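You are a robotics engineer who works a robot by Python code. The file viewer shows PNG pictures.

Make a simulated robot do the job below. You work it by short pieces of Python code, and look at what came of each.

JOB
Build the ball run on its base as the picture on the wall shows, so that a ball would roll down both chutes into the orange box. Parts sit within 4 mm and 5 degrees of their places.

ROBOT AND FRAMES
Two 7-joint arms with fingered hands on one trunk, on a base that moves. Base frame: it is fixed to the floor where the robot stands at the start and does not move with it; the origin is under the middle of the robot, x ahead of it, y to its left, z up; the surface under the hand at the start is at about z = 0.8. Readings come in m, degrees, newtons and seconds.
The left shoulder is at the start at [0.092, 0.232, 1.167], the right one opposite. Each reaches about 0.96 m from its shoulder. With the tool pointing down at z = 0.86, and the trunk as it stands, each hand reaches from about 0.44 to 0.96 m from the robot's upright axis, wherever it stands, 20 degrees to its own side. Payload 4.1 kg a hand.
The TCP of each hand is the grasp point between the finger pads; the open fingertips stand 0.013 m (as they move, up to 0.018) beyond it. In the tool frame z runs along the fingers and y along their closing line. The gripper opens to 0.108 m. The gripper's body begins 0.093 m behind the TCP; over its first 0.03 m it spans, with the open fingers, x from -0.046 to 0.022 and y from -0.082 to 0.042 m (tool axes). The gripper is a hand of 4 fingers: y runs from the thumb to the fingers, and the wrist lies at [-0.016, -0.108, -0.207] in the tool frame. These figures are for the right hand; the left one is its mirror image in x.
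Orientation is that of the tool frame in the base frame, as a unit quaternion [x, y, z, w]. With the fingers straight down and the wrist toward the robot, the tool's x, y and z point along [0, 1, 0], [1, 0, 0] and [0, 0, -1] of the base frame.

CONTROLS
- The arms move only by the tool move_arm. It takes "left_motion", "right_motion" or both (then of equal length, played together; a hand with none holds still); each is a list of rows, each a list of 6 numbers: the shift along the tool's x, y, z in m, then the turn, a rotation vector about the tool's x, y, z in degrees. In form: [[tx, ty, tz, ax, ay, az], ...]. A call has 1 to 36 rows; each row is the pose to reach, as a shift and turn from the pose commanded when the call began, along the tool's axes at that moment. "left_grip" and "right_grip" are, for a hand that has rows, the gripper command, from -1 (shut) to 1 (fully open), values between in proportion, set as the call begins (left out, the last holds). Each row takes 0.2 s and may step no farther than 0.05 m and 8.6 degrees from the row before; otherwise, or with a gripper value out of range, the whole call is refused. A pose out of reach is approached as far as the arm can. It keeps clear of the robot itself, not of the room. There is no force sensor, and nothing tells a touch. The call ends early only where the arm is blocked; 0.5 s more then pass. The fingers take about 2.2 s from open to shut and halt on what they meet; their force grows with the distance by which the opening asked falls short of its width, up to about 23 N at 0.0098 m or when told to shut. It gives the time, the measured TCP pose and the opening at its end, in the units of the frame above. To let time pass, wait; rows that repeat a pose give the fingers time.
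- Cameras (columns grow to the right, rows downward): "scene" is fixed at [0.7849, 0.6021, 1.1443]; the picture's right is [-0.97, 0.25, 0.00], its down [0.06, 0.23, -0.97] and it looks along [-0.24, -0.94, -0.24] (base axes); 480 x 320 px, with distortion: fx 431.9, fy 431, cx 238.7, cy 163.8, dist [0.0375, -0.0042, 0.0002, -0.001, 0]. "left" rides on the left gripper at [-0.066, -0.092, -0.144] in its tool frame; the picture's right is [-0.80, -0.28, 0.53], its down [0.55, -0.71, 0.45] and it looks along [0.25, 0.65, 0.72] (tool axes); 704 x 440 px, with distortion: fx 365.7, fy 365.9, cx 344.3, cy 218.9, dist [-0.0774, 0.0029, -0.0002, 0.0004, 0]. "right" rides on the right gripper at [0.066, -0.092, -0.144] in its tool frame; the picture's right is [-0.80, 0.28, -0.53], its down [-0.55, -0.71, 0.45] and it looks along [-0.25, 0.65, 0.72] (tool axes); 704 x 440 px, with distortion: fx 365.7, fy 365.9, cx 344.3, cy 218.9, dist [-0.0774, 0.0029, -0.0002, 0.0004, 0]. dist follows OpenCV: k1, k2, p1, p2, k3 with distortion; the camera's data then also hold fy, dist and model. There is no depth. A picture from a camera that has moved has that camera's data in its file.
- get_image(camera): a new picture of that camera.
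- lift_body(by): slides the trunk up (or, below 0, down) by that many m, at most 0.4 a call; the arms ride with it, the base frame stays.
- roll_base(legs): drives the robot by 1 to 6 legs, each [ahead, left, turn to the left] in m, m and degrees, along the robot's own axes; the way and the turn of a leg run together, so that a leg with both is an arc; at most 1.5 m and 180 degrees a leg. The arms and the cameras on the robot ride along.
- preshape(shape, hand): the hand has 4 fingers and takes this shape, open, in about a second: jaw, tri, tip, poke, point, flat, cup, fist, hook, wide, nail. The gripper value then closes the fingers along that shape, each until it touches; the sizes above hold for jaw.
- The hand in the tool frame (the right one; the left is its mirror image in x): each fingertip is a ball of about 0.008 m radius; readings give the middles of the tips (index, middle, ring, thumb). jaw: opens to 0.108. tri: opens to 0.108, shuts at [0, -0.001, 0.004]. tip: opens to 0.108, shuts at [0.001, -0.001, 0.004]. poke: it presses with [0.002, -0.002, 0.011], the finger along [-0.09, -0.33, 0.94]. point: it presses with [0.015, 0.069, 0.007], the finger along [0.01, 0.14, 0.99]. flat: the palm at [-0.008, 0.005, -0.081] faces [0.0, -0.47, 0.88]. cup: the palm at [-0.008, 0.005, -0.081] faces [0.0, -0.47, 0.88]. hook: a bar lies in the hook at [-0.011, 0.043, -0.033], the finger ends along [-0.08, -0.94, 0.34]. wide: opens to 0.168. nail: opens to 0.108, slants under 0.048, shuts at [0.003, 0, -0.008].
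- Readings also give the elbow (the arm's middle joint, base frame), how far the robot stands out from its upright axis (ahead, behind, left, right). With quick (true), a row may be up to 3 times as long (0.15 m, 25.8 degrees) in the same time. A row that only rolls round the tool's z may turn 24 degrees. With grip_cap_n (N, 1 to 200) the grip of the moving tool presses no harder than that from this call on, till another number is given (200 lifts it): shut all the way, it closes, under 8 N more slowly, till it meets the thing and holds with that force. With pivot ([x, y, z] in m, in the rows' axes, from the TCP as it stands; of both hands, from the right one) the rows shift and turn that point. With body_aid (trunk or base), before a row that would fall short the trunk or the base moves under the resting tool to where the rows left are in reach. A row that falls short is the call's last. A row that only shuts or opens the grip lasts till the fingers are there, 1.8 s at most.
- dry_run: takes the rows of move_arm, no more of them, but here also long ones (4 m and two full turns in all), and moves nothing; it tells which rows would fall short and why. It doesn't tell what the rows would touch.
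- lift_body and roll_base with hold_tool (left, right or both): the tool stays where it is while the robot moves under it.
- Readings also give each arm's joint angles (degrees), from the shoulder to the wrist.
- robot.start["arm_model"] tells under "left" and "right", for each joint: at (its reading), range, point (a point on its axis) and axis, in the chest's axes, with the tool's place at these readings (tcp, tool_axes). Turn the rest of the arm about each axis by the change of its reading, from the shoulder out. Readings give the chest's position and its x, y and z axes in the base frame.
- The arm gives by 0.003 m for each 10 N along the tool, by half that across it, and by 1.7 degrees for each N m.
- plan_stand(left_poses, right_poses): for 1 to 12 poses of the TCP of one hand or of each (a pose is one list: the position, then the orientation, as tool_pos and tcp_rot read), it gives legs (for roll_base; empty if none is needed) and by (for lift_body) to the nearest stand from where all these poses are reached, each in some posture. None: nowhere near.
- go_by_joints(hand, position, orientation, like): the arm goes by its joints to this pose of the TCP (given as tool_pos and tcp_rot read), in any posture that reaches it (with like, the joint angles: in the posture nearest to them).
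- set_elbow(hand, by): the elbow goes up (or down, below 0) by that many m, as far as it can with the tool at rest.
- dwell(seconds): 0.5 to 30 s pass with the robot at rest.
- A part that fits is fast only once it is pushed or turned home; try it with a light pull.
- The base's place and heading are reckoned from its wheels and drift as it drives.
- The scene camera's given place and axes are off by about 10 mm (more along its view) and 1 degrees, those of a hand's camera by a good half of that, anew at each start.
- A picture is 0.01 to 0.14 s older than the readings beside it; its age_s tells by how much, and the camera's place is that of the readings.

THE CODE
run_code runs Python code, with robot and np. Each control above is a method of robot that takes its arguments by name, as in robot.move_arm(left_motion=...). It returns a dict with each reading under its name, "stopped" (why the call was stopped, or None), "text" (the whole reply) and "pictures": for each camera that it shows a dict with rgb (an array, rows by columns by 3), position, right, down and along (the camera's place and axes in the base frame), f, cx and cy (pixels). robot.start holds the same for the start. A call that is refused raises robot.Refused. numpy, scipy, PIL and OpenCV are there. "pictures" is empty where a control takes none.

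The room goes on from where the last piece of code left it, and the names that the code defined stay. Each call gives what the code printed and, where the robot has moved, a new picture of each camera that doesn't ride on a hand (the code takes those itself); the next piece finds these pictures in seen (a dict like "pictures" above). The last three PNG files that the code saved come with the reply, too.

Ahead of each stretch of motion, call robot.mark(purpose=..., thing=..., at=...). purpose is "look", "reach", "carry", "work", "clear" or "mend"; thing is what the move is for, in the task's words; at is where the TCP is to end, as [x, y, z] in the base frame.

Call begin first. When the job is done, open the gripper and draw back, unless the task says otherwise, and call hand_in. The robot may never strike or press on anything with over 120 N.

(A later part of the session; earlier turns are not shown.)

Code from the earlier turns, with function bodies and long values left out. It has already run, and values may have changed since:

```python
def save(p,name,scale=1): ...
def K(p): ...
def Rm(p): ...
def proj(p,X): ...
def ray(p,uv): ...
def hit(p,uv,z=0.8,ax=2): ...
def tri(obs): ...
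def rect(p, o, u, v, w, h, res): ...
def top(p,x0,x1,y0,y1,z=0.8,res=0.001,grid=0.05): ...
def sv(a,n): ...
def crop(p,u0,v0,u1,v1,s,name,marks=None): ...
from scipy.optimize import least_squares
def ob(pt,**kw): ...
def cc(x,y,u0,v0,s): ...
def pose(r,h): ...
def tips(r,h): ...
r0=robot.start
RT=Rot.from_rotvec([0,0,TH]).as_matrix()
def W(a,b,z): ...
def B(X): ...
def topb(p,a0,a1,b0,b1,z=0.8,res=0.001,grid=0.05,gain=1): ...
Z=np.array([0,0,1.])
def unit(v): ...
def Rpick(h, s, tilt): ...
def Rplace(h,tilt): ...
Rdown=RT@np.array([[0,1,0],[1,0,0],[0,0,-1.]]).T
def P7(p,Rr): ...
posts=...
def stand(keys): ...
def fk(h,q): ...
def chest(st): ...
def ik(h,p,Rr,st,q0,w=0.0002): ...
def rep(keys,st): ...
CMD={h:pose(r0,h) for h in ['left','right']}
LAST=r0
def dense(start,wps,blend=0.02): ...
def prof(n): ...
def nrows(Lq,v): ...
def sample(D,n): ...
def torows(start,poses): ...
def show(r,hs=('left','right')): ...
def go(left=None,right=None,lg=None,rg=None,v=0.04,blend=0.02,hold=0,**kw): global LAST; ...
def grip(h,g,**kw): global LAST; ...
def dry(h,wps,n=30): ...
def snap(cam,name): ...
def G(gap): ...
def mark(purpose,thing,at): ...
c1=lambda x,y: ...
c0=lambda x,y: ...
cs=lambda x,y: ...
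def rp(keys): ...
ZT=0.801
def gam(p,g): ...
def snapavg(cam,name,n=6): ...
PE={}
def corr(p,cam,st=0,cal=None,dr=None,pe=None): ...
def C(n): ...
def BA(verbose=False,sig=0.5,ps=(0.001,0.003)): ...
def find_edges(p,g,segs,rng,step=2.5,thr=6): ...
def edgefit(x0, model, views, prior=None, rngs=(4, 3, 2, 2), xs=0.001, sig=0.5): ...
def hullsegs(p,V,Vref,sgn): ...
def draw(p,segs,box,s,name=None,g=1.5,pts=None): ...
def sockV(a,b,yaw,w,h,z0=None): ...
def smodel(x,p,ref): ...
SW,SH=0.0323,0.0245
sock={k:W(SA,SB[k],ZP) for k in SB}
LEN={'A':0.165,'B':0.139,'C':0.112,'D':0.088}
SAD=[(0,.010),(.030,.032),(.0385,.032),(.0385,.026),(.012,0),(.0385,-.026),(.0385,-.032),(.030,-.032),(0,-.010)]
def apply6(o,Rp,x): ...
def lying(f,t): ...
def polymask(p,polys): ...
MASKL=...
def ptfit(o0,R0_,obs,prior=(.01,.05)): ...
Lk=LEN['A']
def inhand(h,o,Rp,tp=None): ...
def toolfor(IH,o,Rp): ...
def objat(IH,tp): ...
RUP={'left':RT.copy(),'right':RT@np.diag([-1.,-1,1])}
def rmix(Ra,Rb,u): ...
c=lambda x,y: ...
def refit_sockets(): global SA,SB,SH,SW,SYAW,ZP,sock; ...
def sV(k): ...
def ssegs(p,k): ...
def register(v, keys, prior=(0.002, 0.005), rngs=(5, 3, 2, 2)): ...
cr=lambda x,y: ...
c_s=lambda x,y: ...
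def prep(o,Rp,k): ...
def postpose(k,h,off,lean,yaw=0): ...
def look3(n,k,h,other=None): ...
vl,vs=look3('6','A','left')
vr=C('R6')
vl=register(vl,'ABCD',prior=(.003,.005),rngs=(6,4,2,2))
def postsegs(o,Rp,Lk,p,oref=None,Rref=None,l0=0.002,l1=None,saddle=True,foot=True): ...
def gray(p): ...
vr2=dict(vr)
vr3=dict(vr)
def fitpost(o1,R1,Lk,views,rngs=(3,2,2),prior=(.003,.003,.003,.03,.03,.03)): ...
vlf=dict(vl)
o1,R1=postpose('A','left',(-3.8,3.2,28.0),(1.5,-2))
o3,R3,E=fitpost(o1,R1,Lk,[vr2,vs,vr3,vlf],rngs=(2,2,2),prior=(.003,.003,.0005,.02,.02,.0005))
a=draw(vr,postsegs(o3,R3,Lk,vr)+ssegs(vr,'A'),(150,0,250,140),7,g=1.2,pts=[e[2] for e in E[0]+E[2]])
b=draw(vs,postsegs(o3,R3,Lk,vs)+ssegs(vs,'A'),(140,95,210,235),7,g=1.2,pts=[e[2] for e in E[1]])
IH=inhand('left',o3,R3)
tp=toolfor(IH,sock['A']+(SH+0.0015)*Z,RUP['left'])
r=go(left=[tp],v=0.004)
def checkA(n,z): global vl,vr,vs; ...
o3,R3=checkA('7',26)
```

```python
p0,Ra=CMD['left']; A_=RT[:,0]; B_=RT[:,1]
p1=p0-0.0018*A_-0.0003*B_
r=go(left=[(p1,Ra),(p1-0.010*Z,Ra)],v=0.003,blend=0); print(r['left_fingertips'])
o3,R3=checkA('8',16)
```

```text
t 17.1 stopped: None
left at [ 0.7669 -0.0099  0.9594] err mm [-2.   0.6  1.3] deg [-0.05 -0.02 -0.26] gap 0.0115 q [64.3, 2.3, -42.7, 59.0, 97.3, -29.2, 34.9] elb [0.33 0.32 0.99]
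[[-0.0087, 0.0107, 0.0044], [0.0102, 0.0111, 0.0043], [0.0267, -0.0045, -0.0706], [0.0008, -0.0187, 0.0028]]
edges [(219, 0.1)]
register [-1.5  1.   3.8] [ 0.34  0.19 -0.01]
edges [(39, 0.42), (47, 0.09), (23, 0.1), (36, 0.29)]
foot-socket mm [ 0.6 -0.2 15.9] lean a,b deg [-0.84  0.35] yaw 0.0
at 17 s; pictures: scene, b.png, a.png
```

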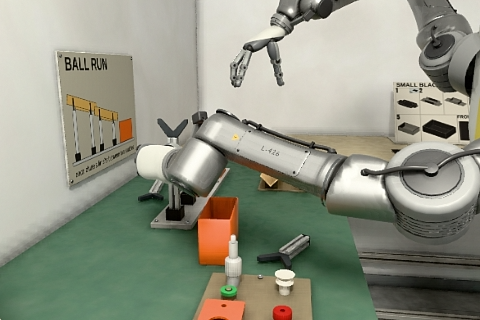

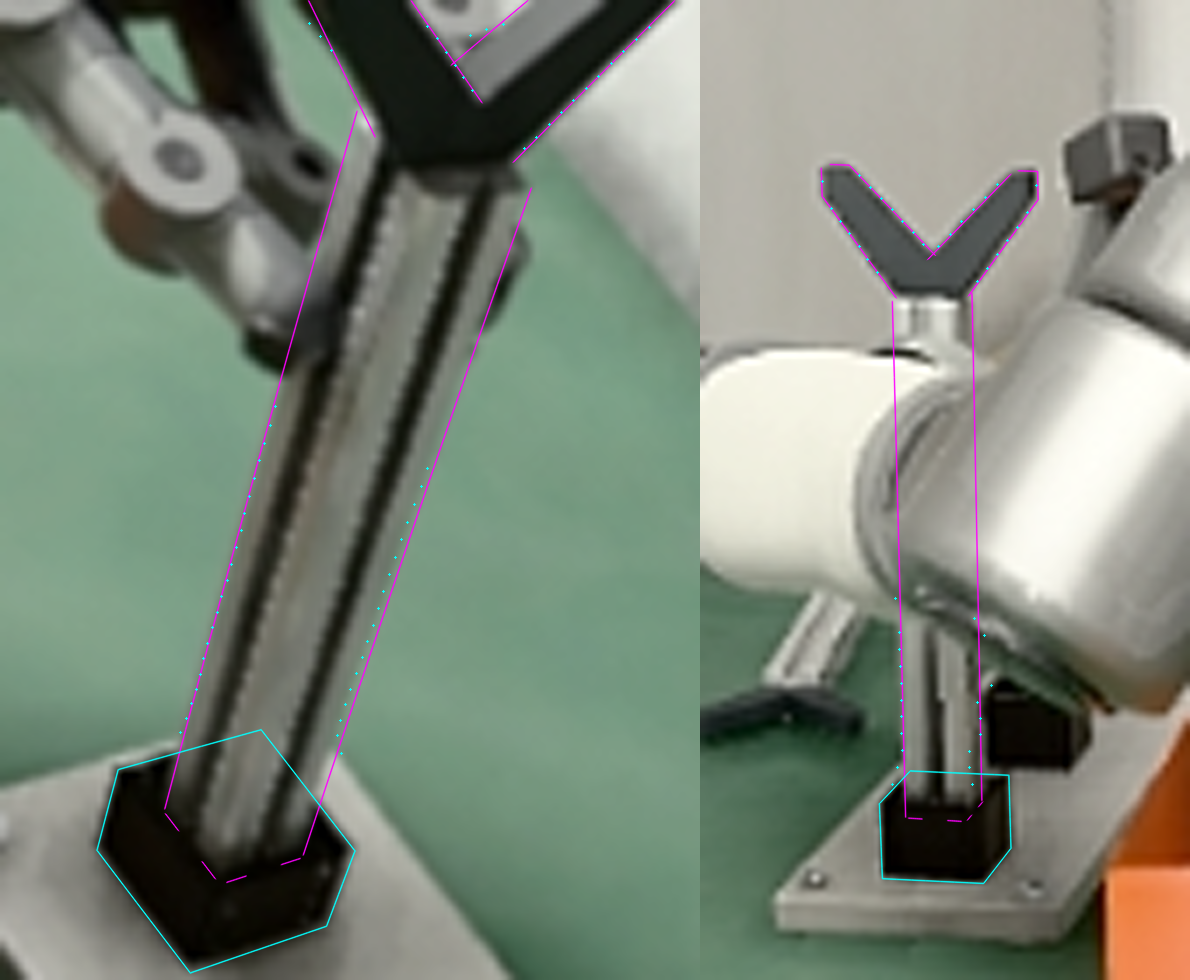

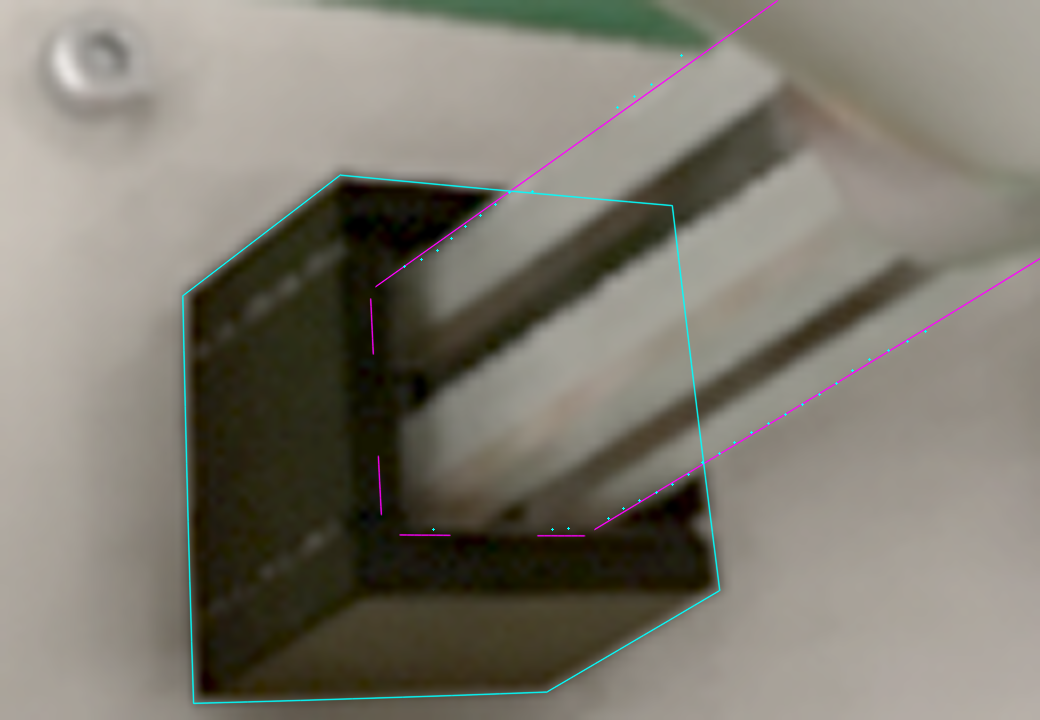

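```python
d=ray(C('S8'),(208,196.5)); o=C('S8')['position']
for b in (0.13,0.19): t=(b-B(o)[1])/B(d)[1]; print('wrist low point',B(o+t*d).round(3))
p0,Ra=CMD['left']
mark('work','longest post',p0-0.0185*Z)
r=go(left=[(p0-0.0185*Z+0.001*A_,Ra)],v=0.005,blend=0); print(r['left_fingertips'])
def zpost(k,h,z0,vs,lean=(0,0)):
    vs=dict(vs); vs['kw']=dict(l0=LEN[k]-0.001,foot=False)
    o,Rp,E=fitpost(*postpose(k,h,(0,0,z0),lean),LEN[k],[vs],rngs=(3,2,2),prior=(.0003,.0003,.005,.02,.002,.001)); prep(o,Rp,k); return o,Rp,E
vs=snapavg('scene','S9',3); o,Rp,E=zpost('A','left',0,vs)
draw(vs,postsegs(o,Rp,Lk,vs)+ssegs(vs,'A'),(130,105,250,240),7,'b.png',g=1.2,pts=[e[2] for e in E[0]])
```

```text
wrist low point [0.655 0.13  0.912]
wrist low point [0.642 0.19  0.931]
t 19.0 stopped: None
left at [ 0.768  -0.0103  0.9431] err mm [-1.9  0.2  3.5] deg [-0.1  -0.08 -0.33] gap 0.0115 q [63.5, 0.6, -40.6, 55.9, 99.0, -30.5, 29.9] elb [0.33 0.3  0.98]
[[-0.0087, 0.0107, 0.0044], [0.0102, 0.0111, 0.0043], [0.0267, -0.0045, -0.0706], [0.0008, -0.0187, 0.0028]]
edges [(28, 0.04)]
foot-socket mm [-0.1 -0.   0.9] lean a,b deg [-0.08  0.13] yaw -0.0
at 19 s; pictures: scene, b.png
```

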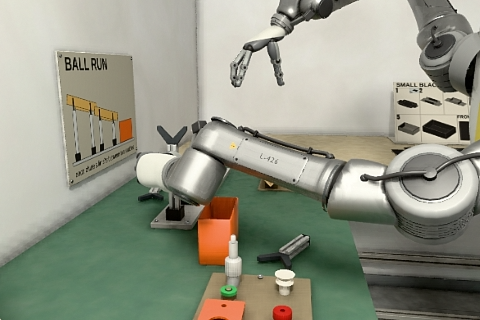

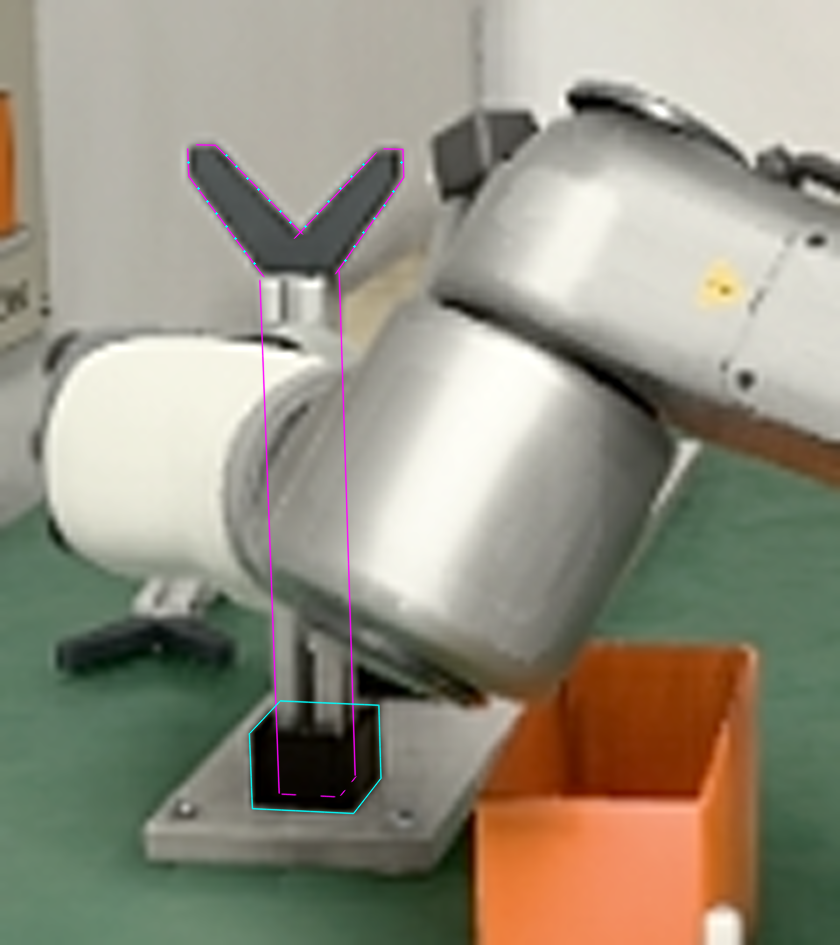

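```python
p0,Ra=CMD['left']
park=(W(0.60,0.32,1.13),rmix(Rdown,Ra,0.25))
mark('clear','longest post',park[0])
r=go(left=[(p0+0.0025*Z,Ra)],lg=G(0.06),hold=4)
p0,Ra=CMD['left']
r=go(left=[(p0-0.06*Ra[:,2]+0.01*Z,Ra),(W(0.72,0.14,1.05),Ra),park],v=0.045)
vs=snapavg('scene','S10',3); o,Rp,E=zpost('A','left',0,vs)
draw(vs,postsegs(o,Rp,Lk,vs)+ssegs(vs,'A'),(130,105,250,240),7,'b.png',g=1.2)
sv(topb(C('R0'),0.78,1.0,-0.40,-0.10,0.821,0.00025,0.01),'a.png')
sv(topb(C('R0'),0.78,1.0,-0.70,-0.45,0.821,0.00025,0.01),'c.png')
```

```text
t 20.5 stopped: None
left at [ 0.7681 -0.0099  0.9426] err mm [-1.8  0.6  0.5] deg [-0.03 -0.12 -0.38] gap 0.0557 q [63.4, 0.8, -40.8, 56.2, 98.7, -30.4, 30.4] elb [0.33 0.31 0.98]
t 24.3 stopped: None
left at [0.5983 0.321  1.1306] err mm [-1.7  1.   0.6] deg [-0.03  0.25 -0.02] gap 0.06 q [83.7, 55.5, -54.5, 105.3, 85.2, -67.4, 54.5] elb [0.2  0.57 1.21]
edges [(28, 0.06)]
foot-socket mm [-0.1 -0.   1. ] lean a,b deg [-0.16  0.24] yaw -0.0
at 24 s; pictures: scene, b.png, a.png, c.png
```

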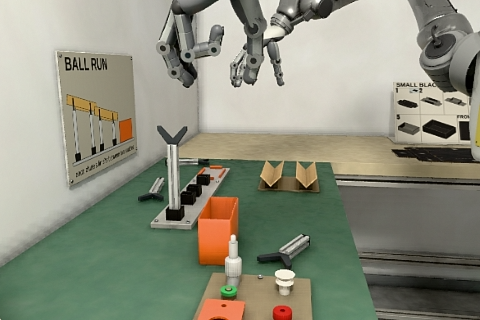

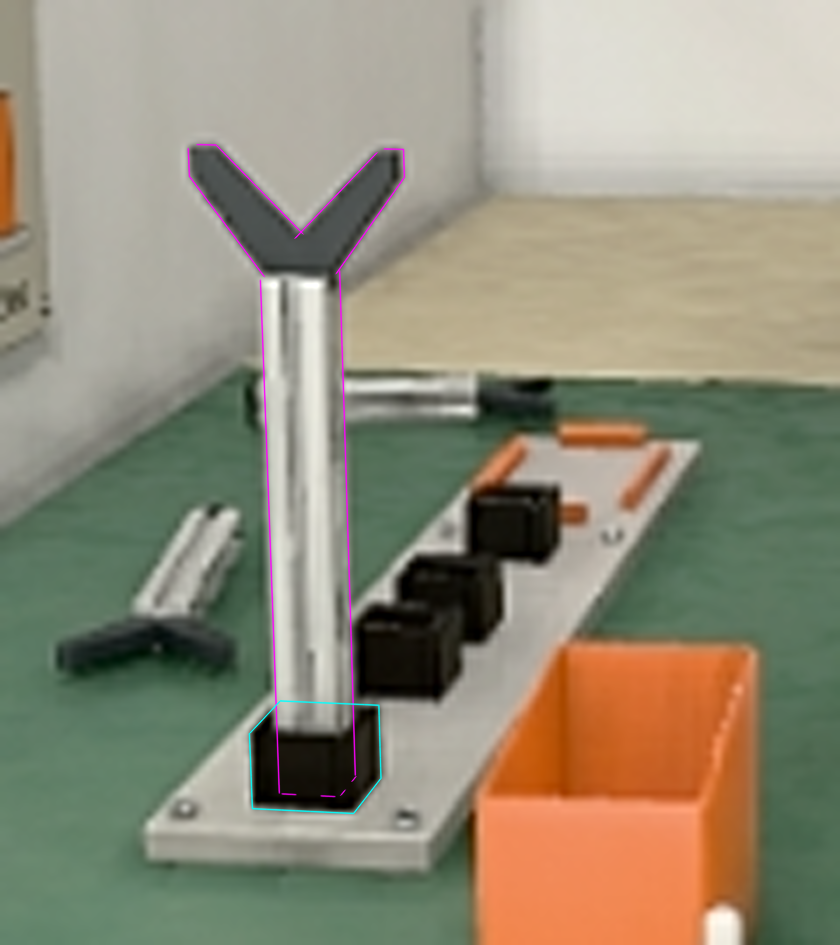

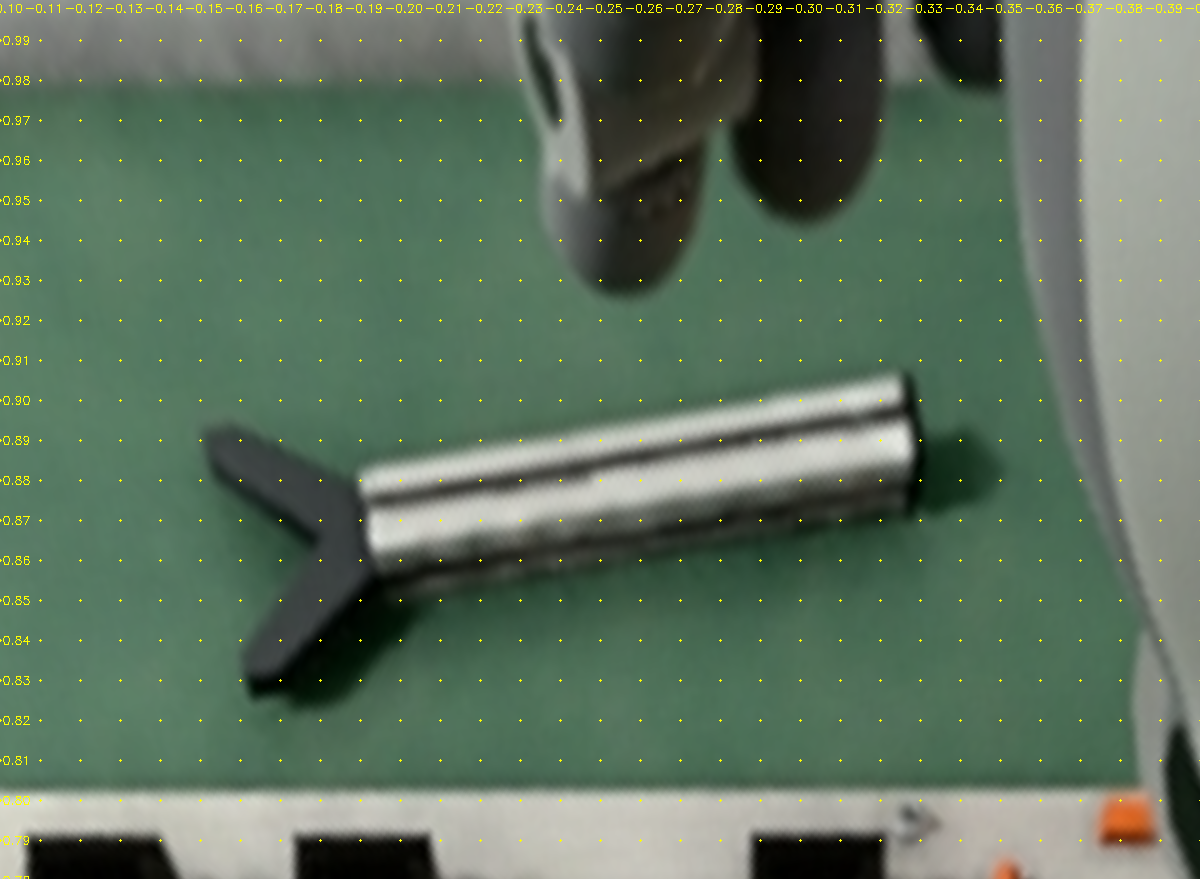

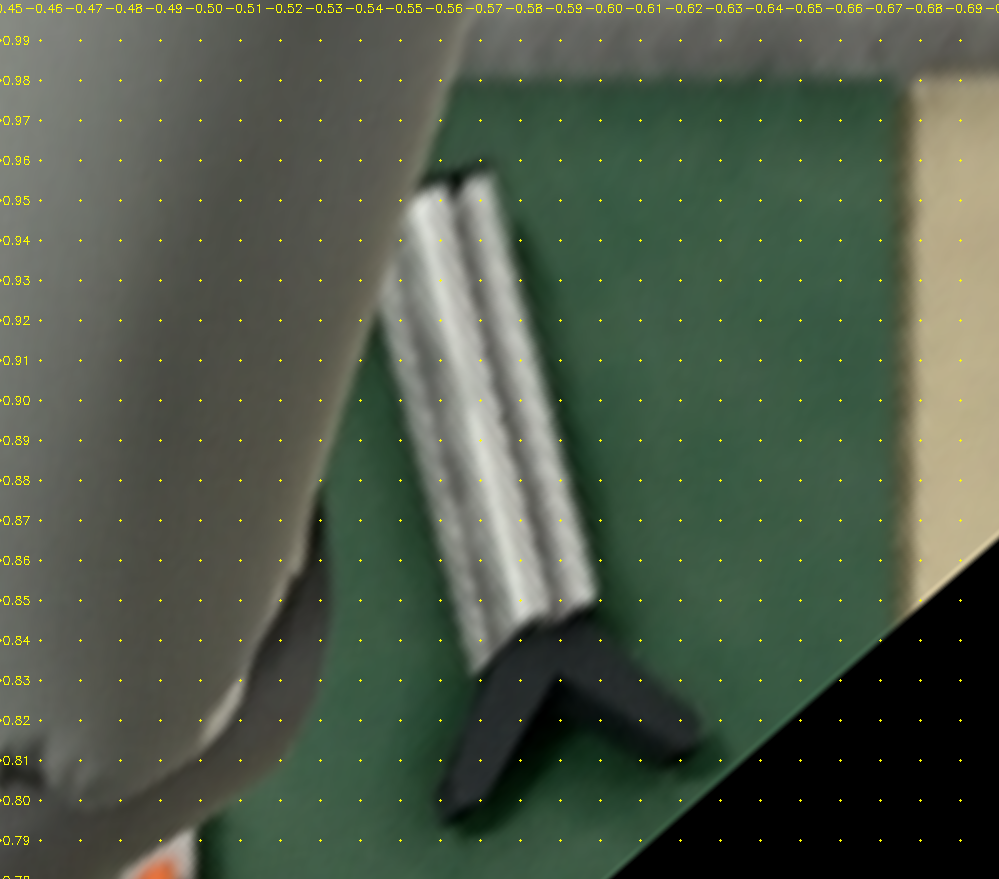

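```python
posts['B']=(W(.8965,-.3295,ZT+.01),W(.8732,-.1915,ZT+.01)); LEN['B']=0.139
posts['C']=(W(.957,-.563,ZT+.01),W(.847,-.5895,ZT+.01)); LEN['C']=0.113
def pickpose(k,l,tilt=10):
    f,t=posts[k]; s=unit(t-f); Rr=Rpick('right',s,tilt); return f+l*s+0.0063*Z+0.004*Rr[:,1],Rr
pB,RB=pickpose('B',0.109)
mark('reach','second post',pB)
r=robot.preshape(shape='tri',hand='right')
CMD['right']=pose(r0,'right')
r=go(right=[(W(.82,-.24,1.0),RB),(pB+0.08*Z,RB)],rg=G(0.055),v=0.045); print(r['right_fingertips'])
v=snapavg('right','R10',3); save(v,'a.png',2)
Lk=LEN['B']
draw(v,postsegs(*lying(*posts['B']),Lk,v)+ssegs(v,'B')+ssegs(v,'C'),(100,180,540,440),3,'b.png',g=1.2)
```

```text
t 28.6 stopped: None
right at [ 0.8803 -0.2209  0.8978] err mm [-2.   0.4  0.5] deg [ 0.14 -0.04  0.08] gap 0.0551 q [44.5, 67.2, -40.5, 87.5, 46.8, -68.4, 39.6] elb [ 0.48 -0.4   1.07]
[[0.009, 0.0351, 0.0037], [-0.0094, 0.035, 0.004], [-0.0268, -0.0075, -0.0604], [-0.0027, -0.0362, 0.0027]]
at 29 s; pictures: scene, a.png, b.png
```

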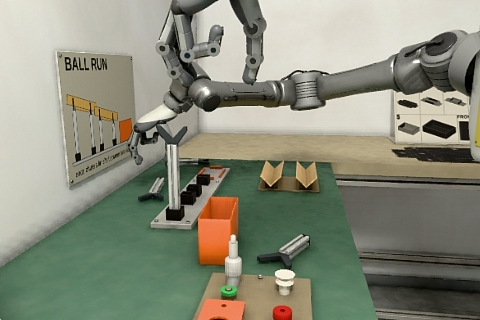

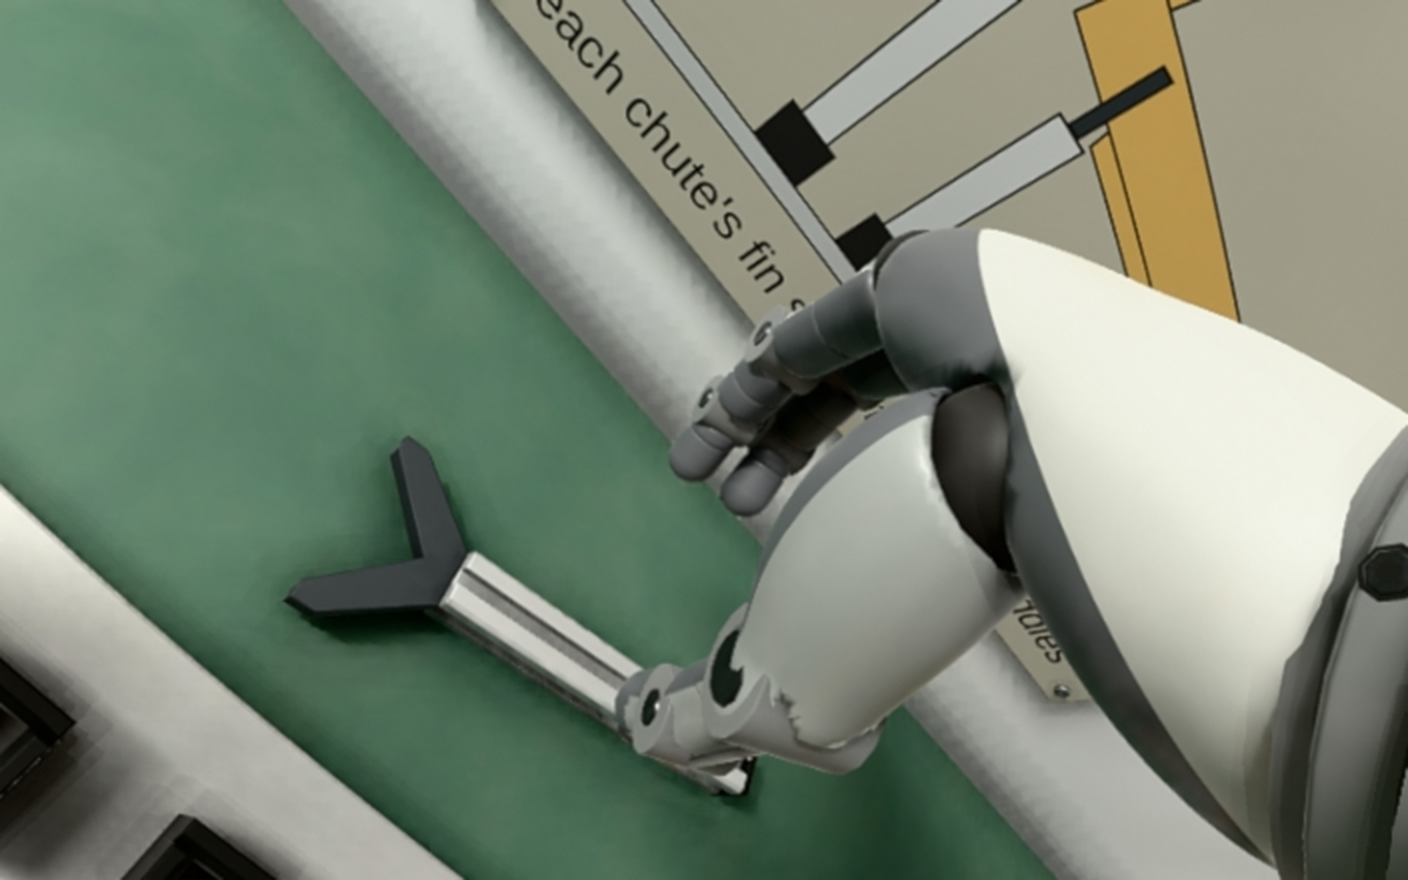

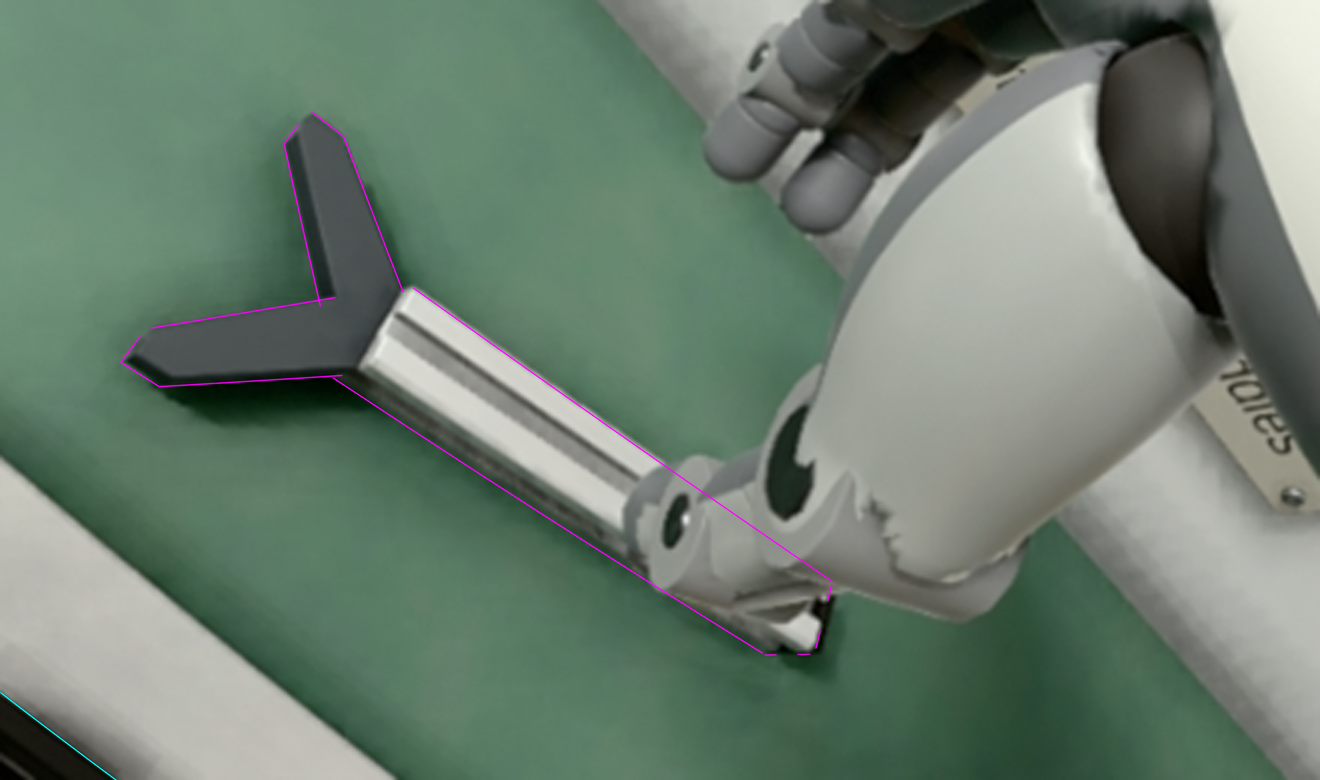

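```python
pB=pB+0.0015*A_
go(right=[(pB,RB)],v=0.025)
snap('right','R11')
grip('right',-1)
v=snapavg('right','R12',3)
MASKR=[[(695-x,y-4) for x,y in MASKL[0][:-1]]+[(704,440),(704,190)]]
v['mask']=polymask(v,MASKR)
o0,R0_=lying(*posts['B'])
draw(C('R11'),postsegs(o0,R0_,Lk,C('R11')),(140,130,520,440),3,'a.png',g=1.5)
im=draw(v,postsegs(o0,R0_,Lk,v),(140,130,520,440),3,'b.png',g=1.5)
```

```text
t 30.2 stopped: None
right at [ 0.8832 -0.2209  0.8196] err mm [-0.6  0.4  2.3] deg [ 0.14 -0.04  0.08] gap 0.0551 q [40.2, 63.2, -43.3, 83.0, 41.5, -61.2, 41.7] elb [ 0.47 -0.39  1.04]
t 32.1 stopped: None
right at [ 0.8836 -0.2204  0.8192] err mm [-0.2  0.9  1.9] deg [ 0.14 -0.04  0.08] gap 0.0159 q [40.3, 63.1, -43.3, 82.9, 41.5, -61.1, 41.7] elb [ 0.47 -0.39  1.03]
[[0.0101, 0.0125, 0.0041], [-0.0097, 0.012, 0.005], [-0.0268, -0.0075, -0.0604], [-0.0005, -0.0215, 0.0034]]
at 32 s; pictures: scene, a.png, b.png
```

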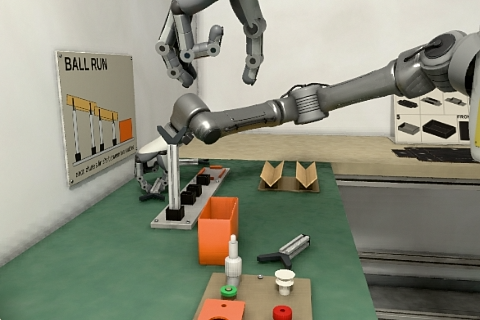

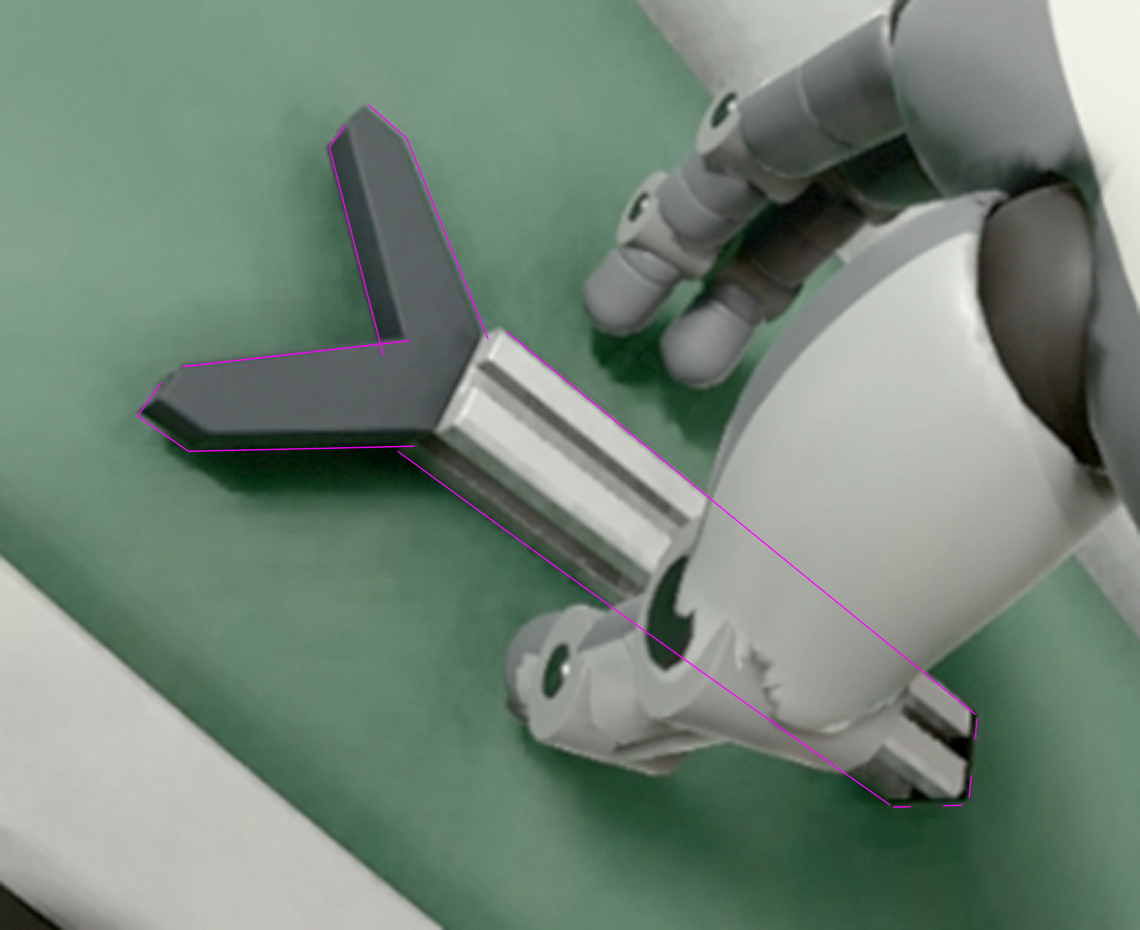

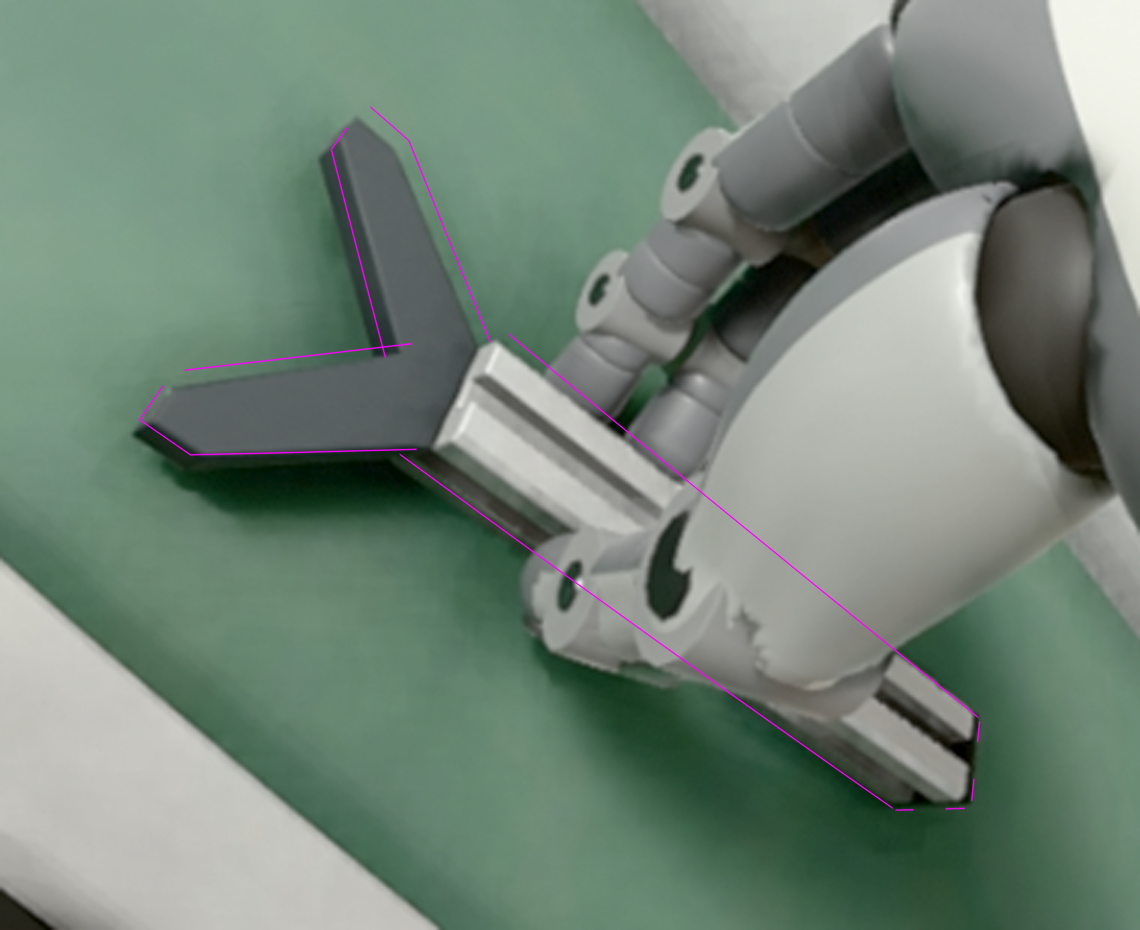

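```python
DIM=dict(e=0.0095,t=0.004,l0=0.002)
def postsegs(o,Rp,Lk,p,oref=None,Rref=None,l0=None,l1=None,saddle=True,foot=True,shaft=True,dim=None,sad=None):
    dim=DIM if dim is None else dim; sad=SAD if sad is None else sad
    oref=o if oref is None else oref; Rref=Rp if Rref is None else Rref
    c=Rref.T@(p['position']-oref); T=lambda *v:o+Rp@np.array(v); e=dim['e']; h=e+0.0005; sg=[]; l1=Lk if l1 is None else l1
    l0=dim['l0'] if l0 is None else l0
    vx={1:c[0]>.01,-1:c[0]<-.01}; vy={1:c[1]>.01,-1:c[1]<-.01}
    if shaft:
        for i in(1,-1):
            for j in(1,-1):
                if vx[i]!=vy[j]: sg.append((T(i*e,j*e,l0),T(i*e,j*e,l1),0))
    if foot:
        for i in(1,-1):
            for a,b in((-.0085,-.004),(.004,.0085)):
                if vx[i]: sg.append((T(i*h,a,l0),T(i*h,b,l0),0))
                if vy[i]: sg.append((T(a,i*h,l0),T(b,i*h,l0),0))
    if saddle:
        j=1 if c[1]>0 else -1
        for k in range(len(SAD)-1):
            (l,w),(l2,w2)=SAD[k],SAD[k+1]
            n=np.array([l2-l,0,-(w2-w)]); side=(c-np.array([w,0,Lk+l]))@n>0
            y=-j*dim['t'] if side else j*dim['t']; (l,w),(l2,w2)=sad[k],sad[k+1]
            sg.append((T(w,y,Lk+l),T(w2,y,Lk+l2),0))
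    return sg
def mksad(q): a,b,c_,d,e_,f_=q; return [(0,a),(b,c_),(d,c_),(d,e_),(f_,0),(d,-e_),(d,-c_),(b,-c_),(0,-a)]
v11=C('R11'); v11['mask']=polymask(v11,[[(305,335),(355,325),(375,290),(480,180),(704,190),(704,440),(480,440),(480,360),(448,350),(425,392),(365,395),(305,375)]])
def m(x,p,ref):
    f=lambda x:apply6(o0,R0_,np.array([x[0],x[1],0,0,0,x[2]]))
    return postsegs(*f(x),Lk,p,*f(ref),dim=dict(e=x[3],t=x[4],l0=x[5]),sad=mksad(x[6:]))
x0=np.array([0,0,0,.0095,.004,.002,.010,.030,.032,.0385,.026,.012])
x,E=edgefit(x0,m,[v11],prior=lambda x:(x-x0)/np.array([.003,.003,.03]+[.001]*9),rngs=(3,2,2)); print((x*1e3).round(2))
draw(v11,m(x,v11,x),(170,150,480,410),4,'a.png',pts=[e[2] for e in E[0]])
DIM.update(e=x[3],t=x[4],l0=x[5]); SAD=mksad(x[6:])
o1,R1=apply6(o0,R0_,np.array([x[0],x[1],0,0,0,x[2]]))
o1,R1=ptfit(o1,R1,[(v,(-0.032,.004,Lk+.0385),cc(356,117,140,130,3)),(v,(0.032,-.004,Lk+.0385),cc(132,433,140,130,3)),(v,(0.01,.01,0.002),cc(965,800,140,130,3))],prior=(.002,.03))
o1[2]=ZT+.01; o1,R1=lying(o1,o1+R1[:,2]*[1,1,0])
oB,RpB,E=fitpost(o1,R1,Lk,[v],prior=(.003,.003,.0001,.0005,.0005,.03))
print(B(oB).round(4),B(oB+Lk*RpB[:,2]).round(4))
draw(v,postsegs(oB,RpB,Lk,v),(170,150,480,410),4,'b.png',pts=[e[2] for e in E[0]])
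```

```text
edges [(174, 0.1)]
[ 0.81  0.28  4.46  9.18  3.92  3.46  9.74 29.76 31.48 38.04 25.19 12.02]
pt res [ 0.1 -0.  -0.1 -0.   0.1  0.1]
edges [(121, 0.28)]
[ 0.9008 -0.3288  0.8065] [ 0.875  -0.1922  0.8065]
at 32 s; pictures: a.png, b.png
```

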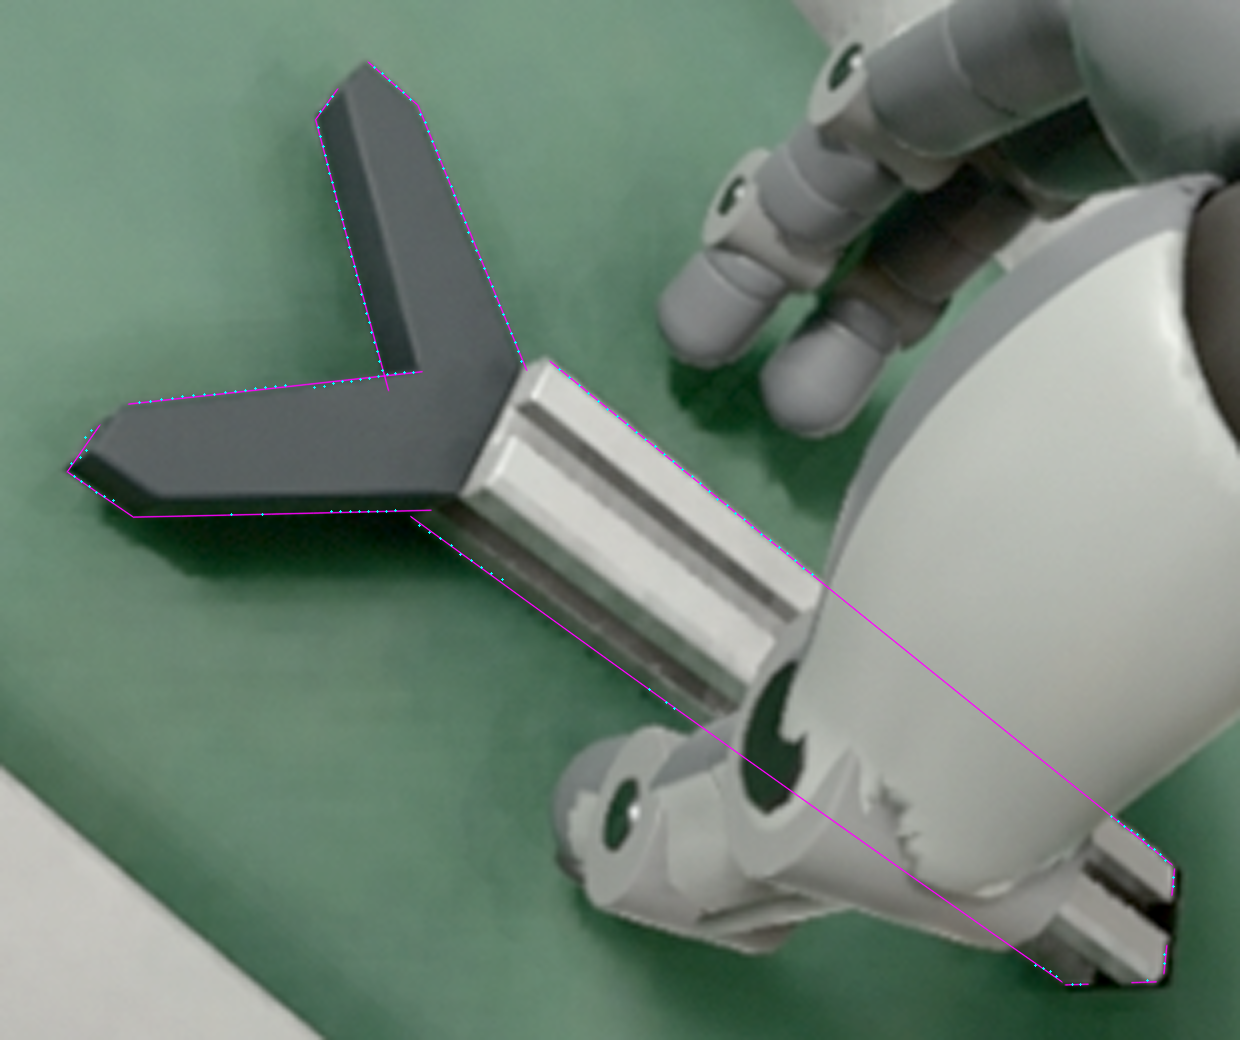

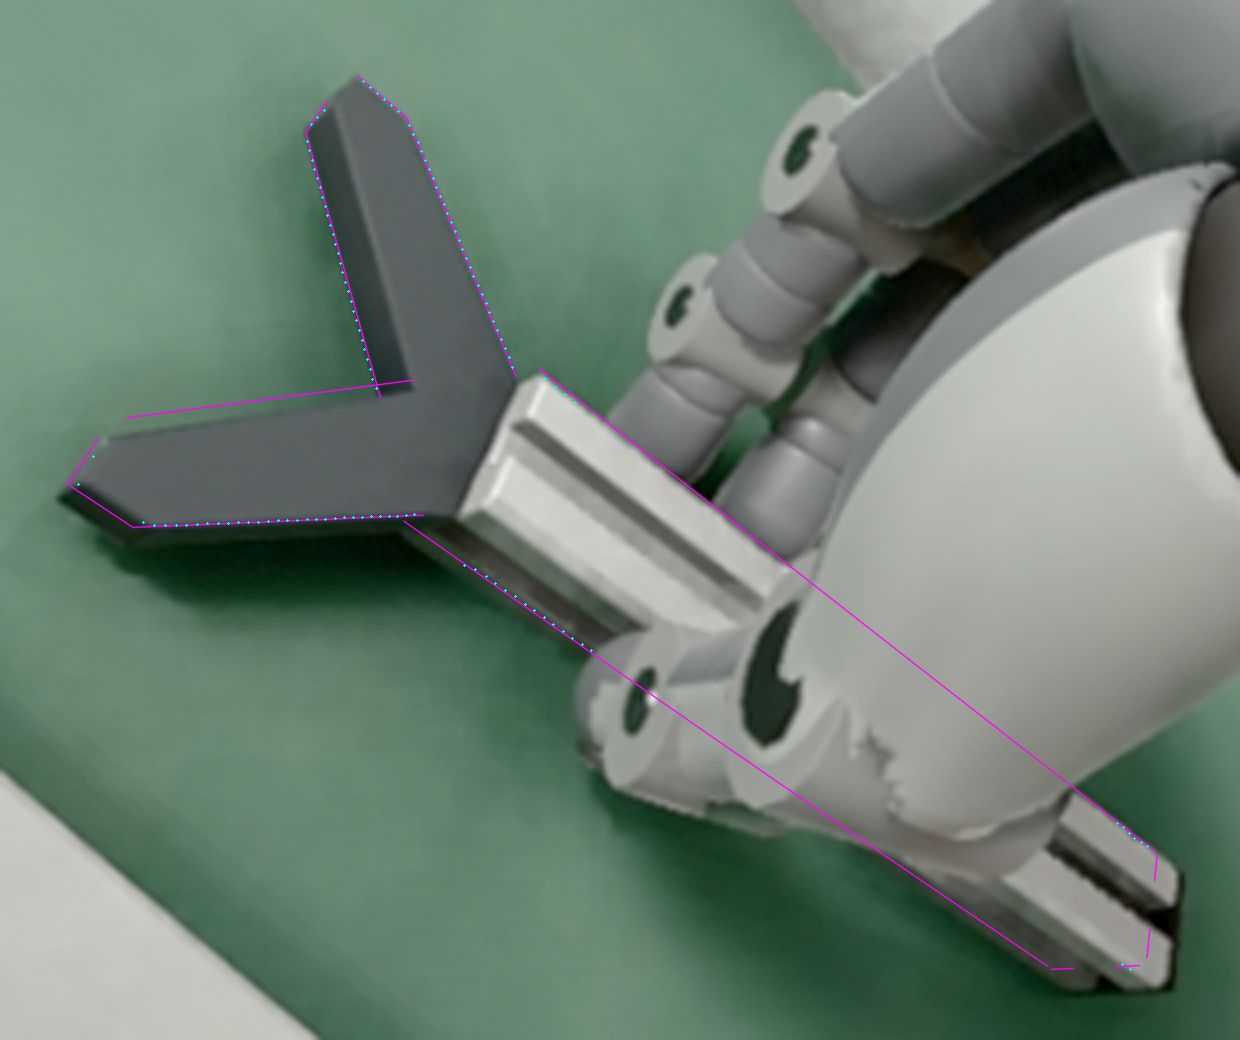

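```python
def edgefit(x0,model,views,prior=None,rngs=(4,3,2,2),xs=0.001,sig=0.5):
    x=np.array(x0,float); gs=[gray(p) for p in views]
    for rng in rngs:
        ref=x.copy(); E=[find_edges(p,g,model(x,p,ref),rng) for p,g in zip(views,gs)]
        def f(x,det=False):
            r=[]
            for p,e in zip(views,E):
                if not e: r.append(np.zeros(0)); continue
                sg=model(x,p,ref); X=np.array([sg[j][0]+(sg[j][1]-sg[j][0])*t for j,t,_,_ in e])
                r.append(((proj(p,X)-np.array([q[2] for q in e]))*np.array([q[3] for q in e])).sum(1)/sig)
            if det: return r
            c=max(1.0,rng*0.6); r=[np.sign(q)*c*np.sqrt(np.log1p((q/c)**2))*0.5*p.get('w',1) for q,p in zip(r,views)]
            if prior: r.append(prior(x))
            return np.concatenate(r)
        s=least_squares(f,x,x_scale=xs); x=s.x
    print('edges',[(len(q),round(float(np.median(np.abs(q))*sig),2) if len(q) else None) for q in f(x,True)])
    return x,E
o1,R1=lying(W(.8975,-.3295,ZT+.01),W(.8700,-.1925,ZT+.01))
oB,RpB,E=fitpost(o1,R1,Lk,[v],prior=(.003,.003,.0001,.0005,.0005,.03))
print(B(oB).round(4),B(oB+Lk*RpB[:,2]).round(4))
draw(v,postsegs(oB,RpB,Lk,v),(170,150,480,410),4,'b.png',pts=[e[2] for e in E[0]])
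IH=inhand('right',oB,RpB,(pose(LAST,'right')[0],CMD['right'][1])); print(IH[0].round(4))
hov=toolfor(IH,sock['B']+(SH+0.012)*Z+0.002*A_,RUP['right'])
p0,Ra=CMD['right']
wps=[(p0+0.05*Z,Ra),(W(.81,-.205,.95),rmix(Ra,hov[1],.55)),(hov[0]+0.018*Z-B_*0.01,rmix(Ra,hov[1],.95)),hov]
for tp in sample(dense(CMD['right'],wps),14): print(B(tp[0]).round(3),B(objat(IH,tp)[0]).round(3))
dry('right',wps)
```

```text
edges [(152, 0.13)]
[ 0.8971 -0.329   0.811 ] [ 0.8711 -0.1924  0.811 ]
[-0.1062 -0.0048  0.0271]
[ 0.884 -0.221  0.827] [ 0.897 -0.33   0.819]
[ 0.883 -0.221  0.854] [ 0.896 -0.33   0.845]
[ 0.874 -0.219  0.878] [ 0.886 -0.326  0.857]
[ 0.861 -0.216  0.893] [ 0.871 -0.319  0.856]
[ 0.848 -0.214  0.907] [ 0.857 -0.31   0.855]
[ 0.836 -0.211  0.921] [ 0.842 -0.299  0.856]
[ 0.823 -0.208  0.935] [ 0.827 -0.285  0.858]
[ 0.811 -0.204  0.948] [ 0.813 -0.269  0.86 ]
[ 0.802 -0.192  0.956] [ 0.801 -0.243  0.859]
[ 0.793 -0.178  0.962] [ 0.791 -0.215  0.859]
[ 0.784 -0.165  0.968] [ 0.78  -0.186  0.86 ]
[ 0.776 -0.151  0.971] [ 0.77  -0.155  0.862]
[ 0.773 -0.141  0.963] [ 0.767 -0.136  0.853]
[ 0.773 -0.137  0.958] [ 0.766 -0.129  0.848]
every row is in reach
right fingertips at the last pose, as now bent (base frame): [[0.673, -0.424, 0.968], [0.672, -0.426, 0.949], [0.627, -0.48, 0.944], [0.641, -0.413, 0.958]]
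at 32 s; pictures: scene, b.png
```

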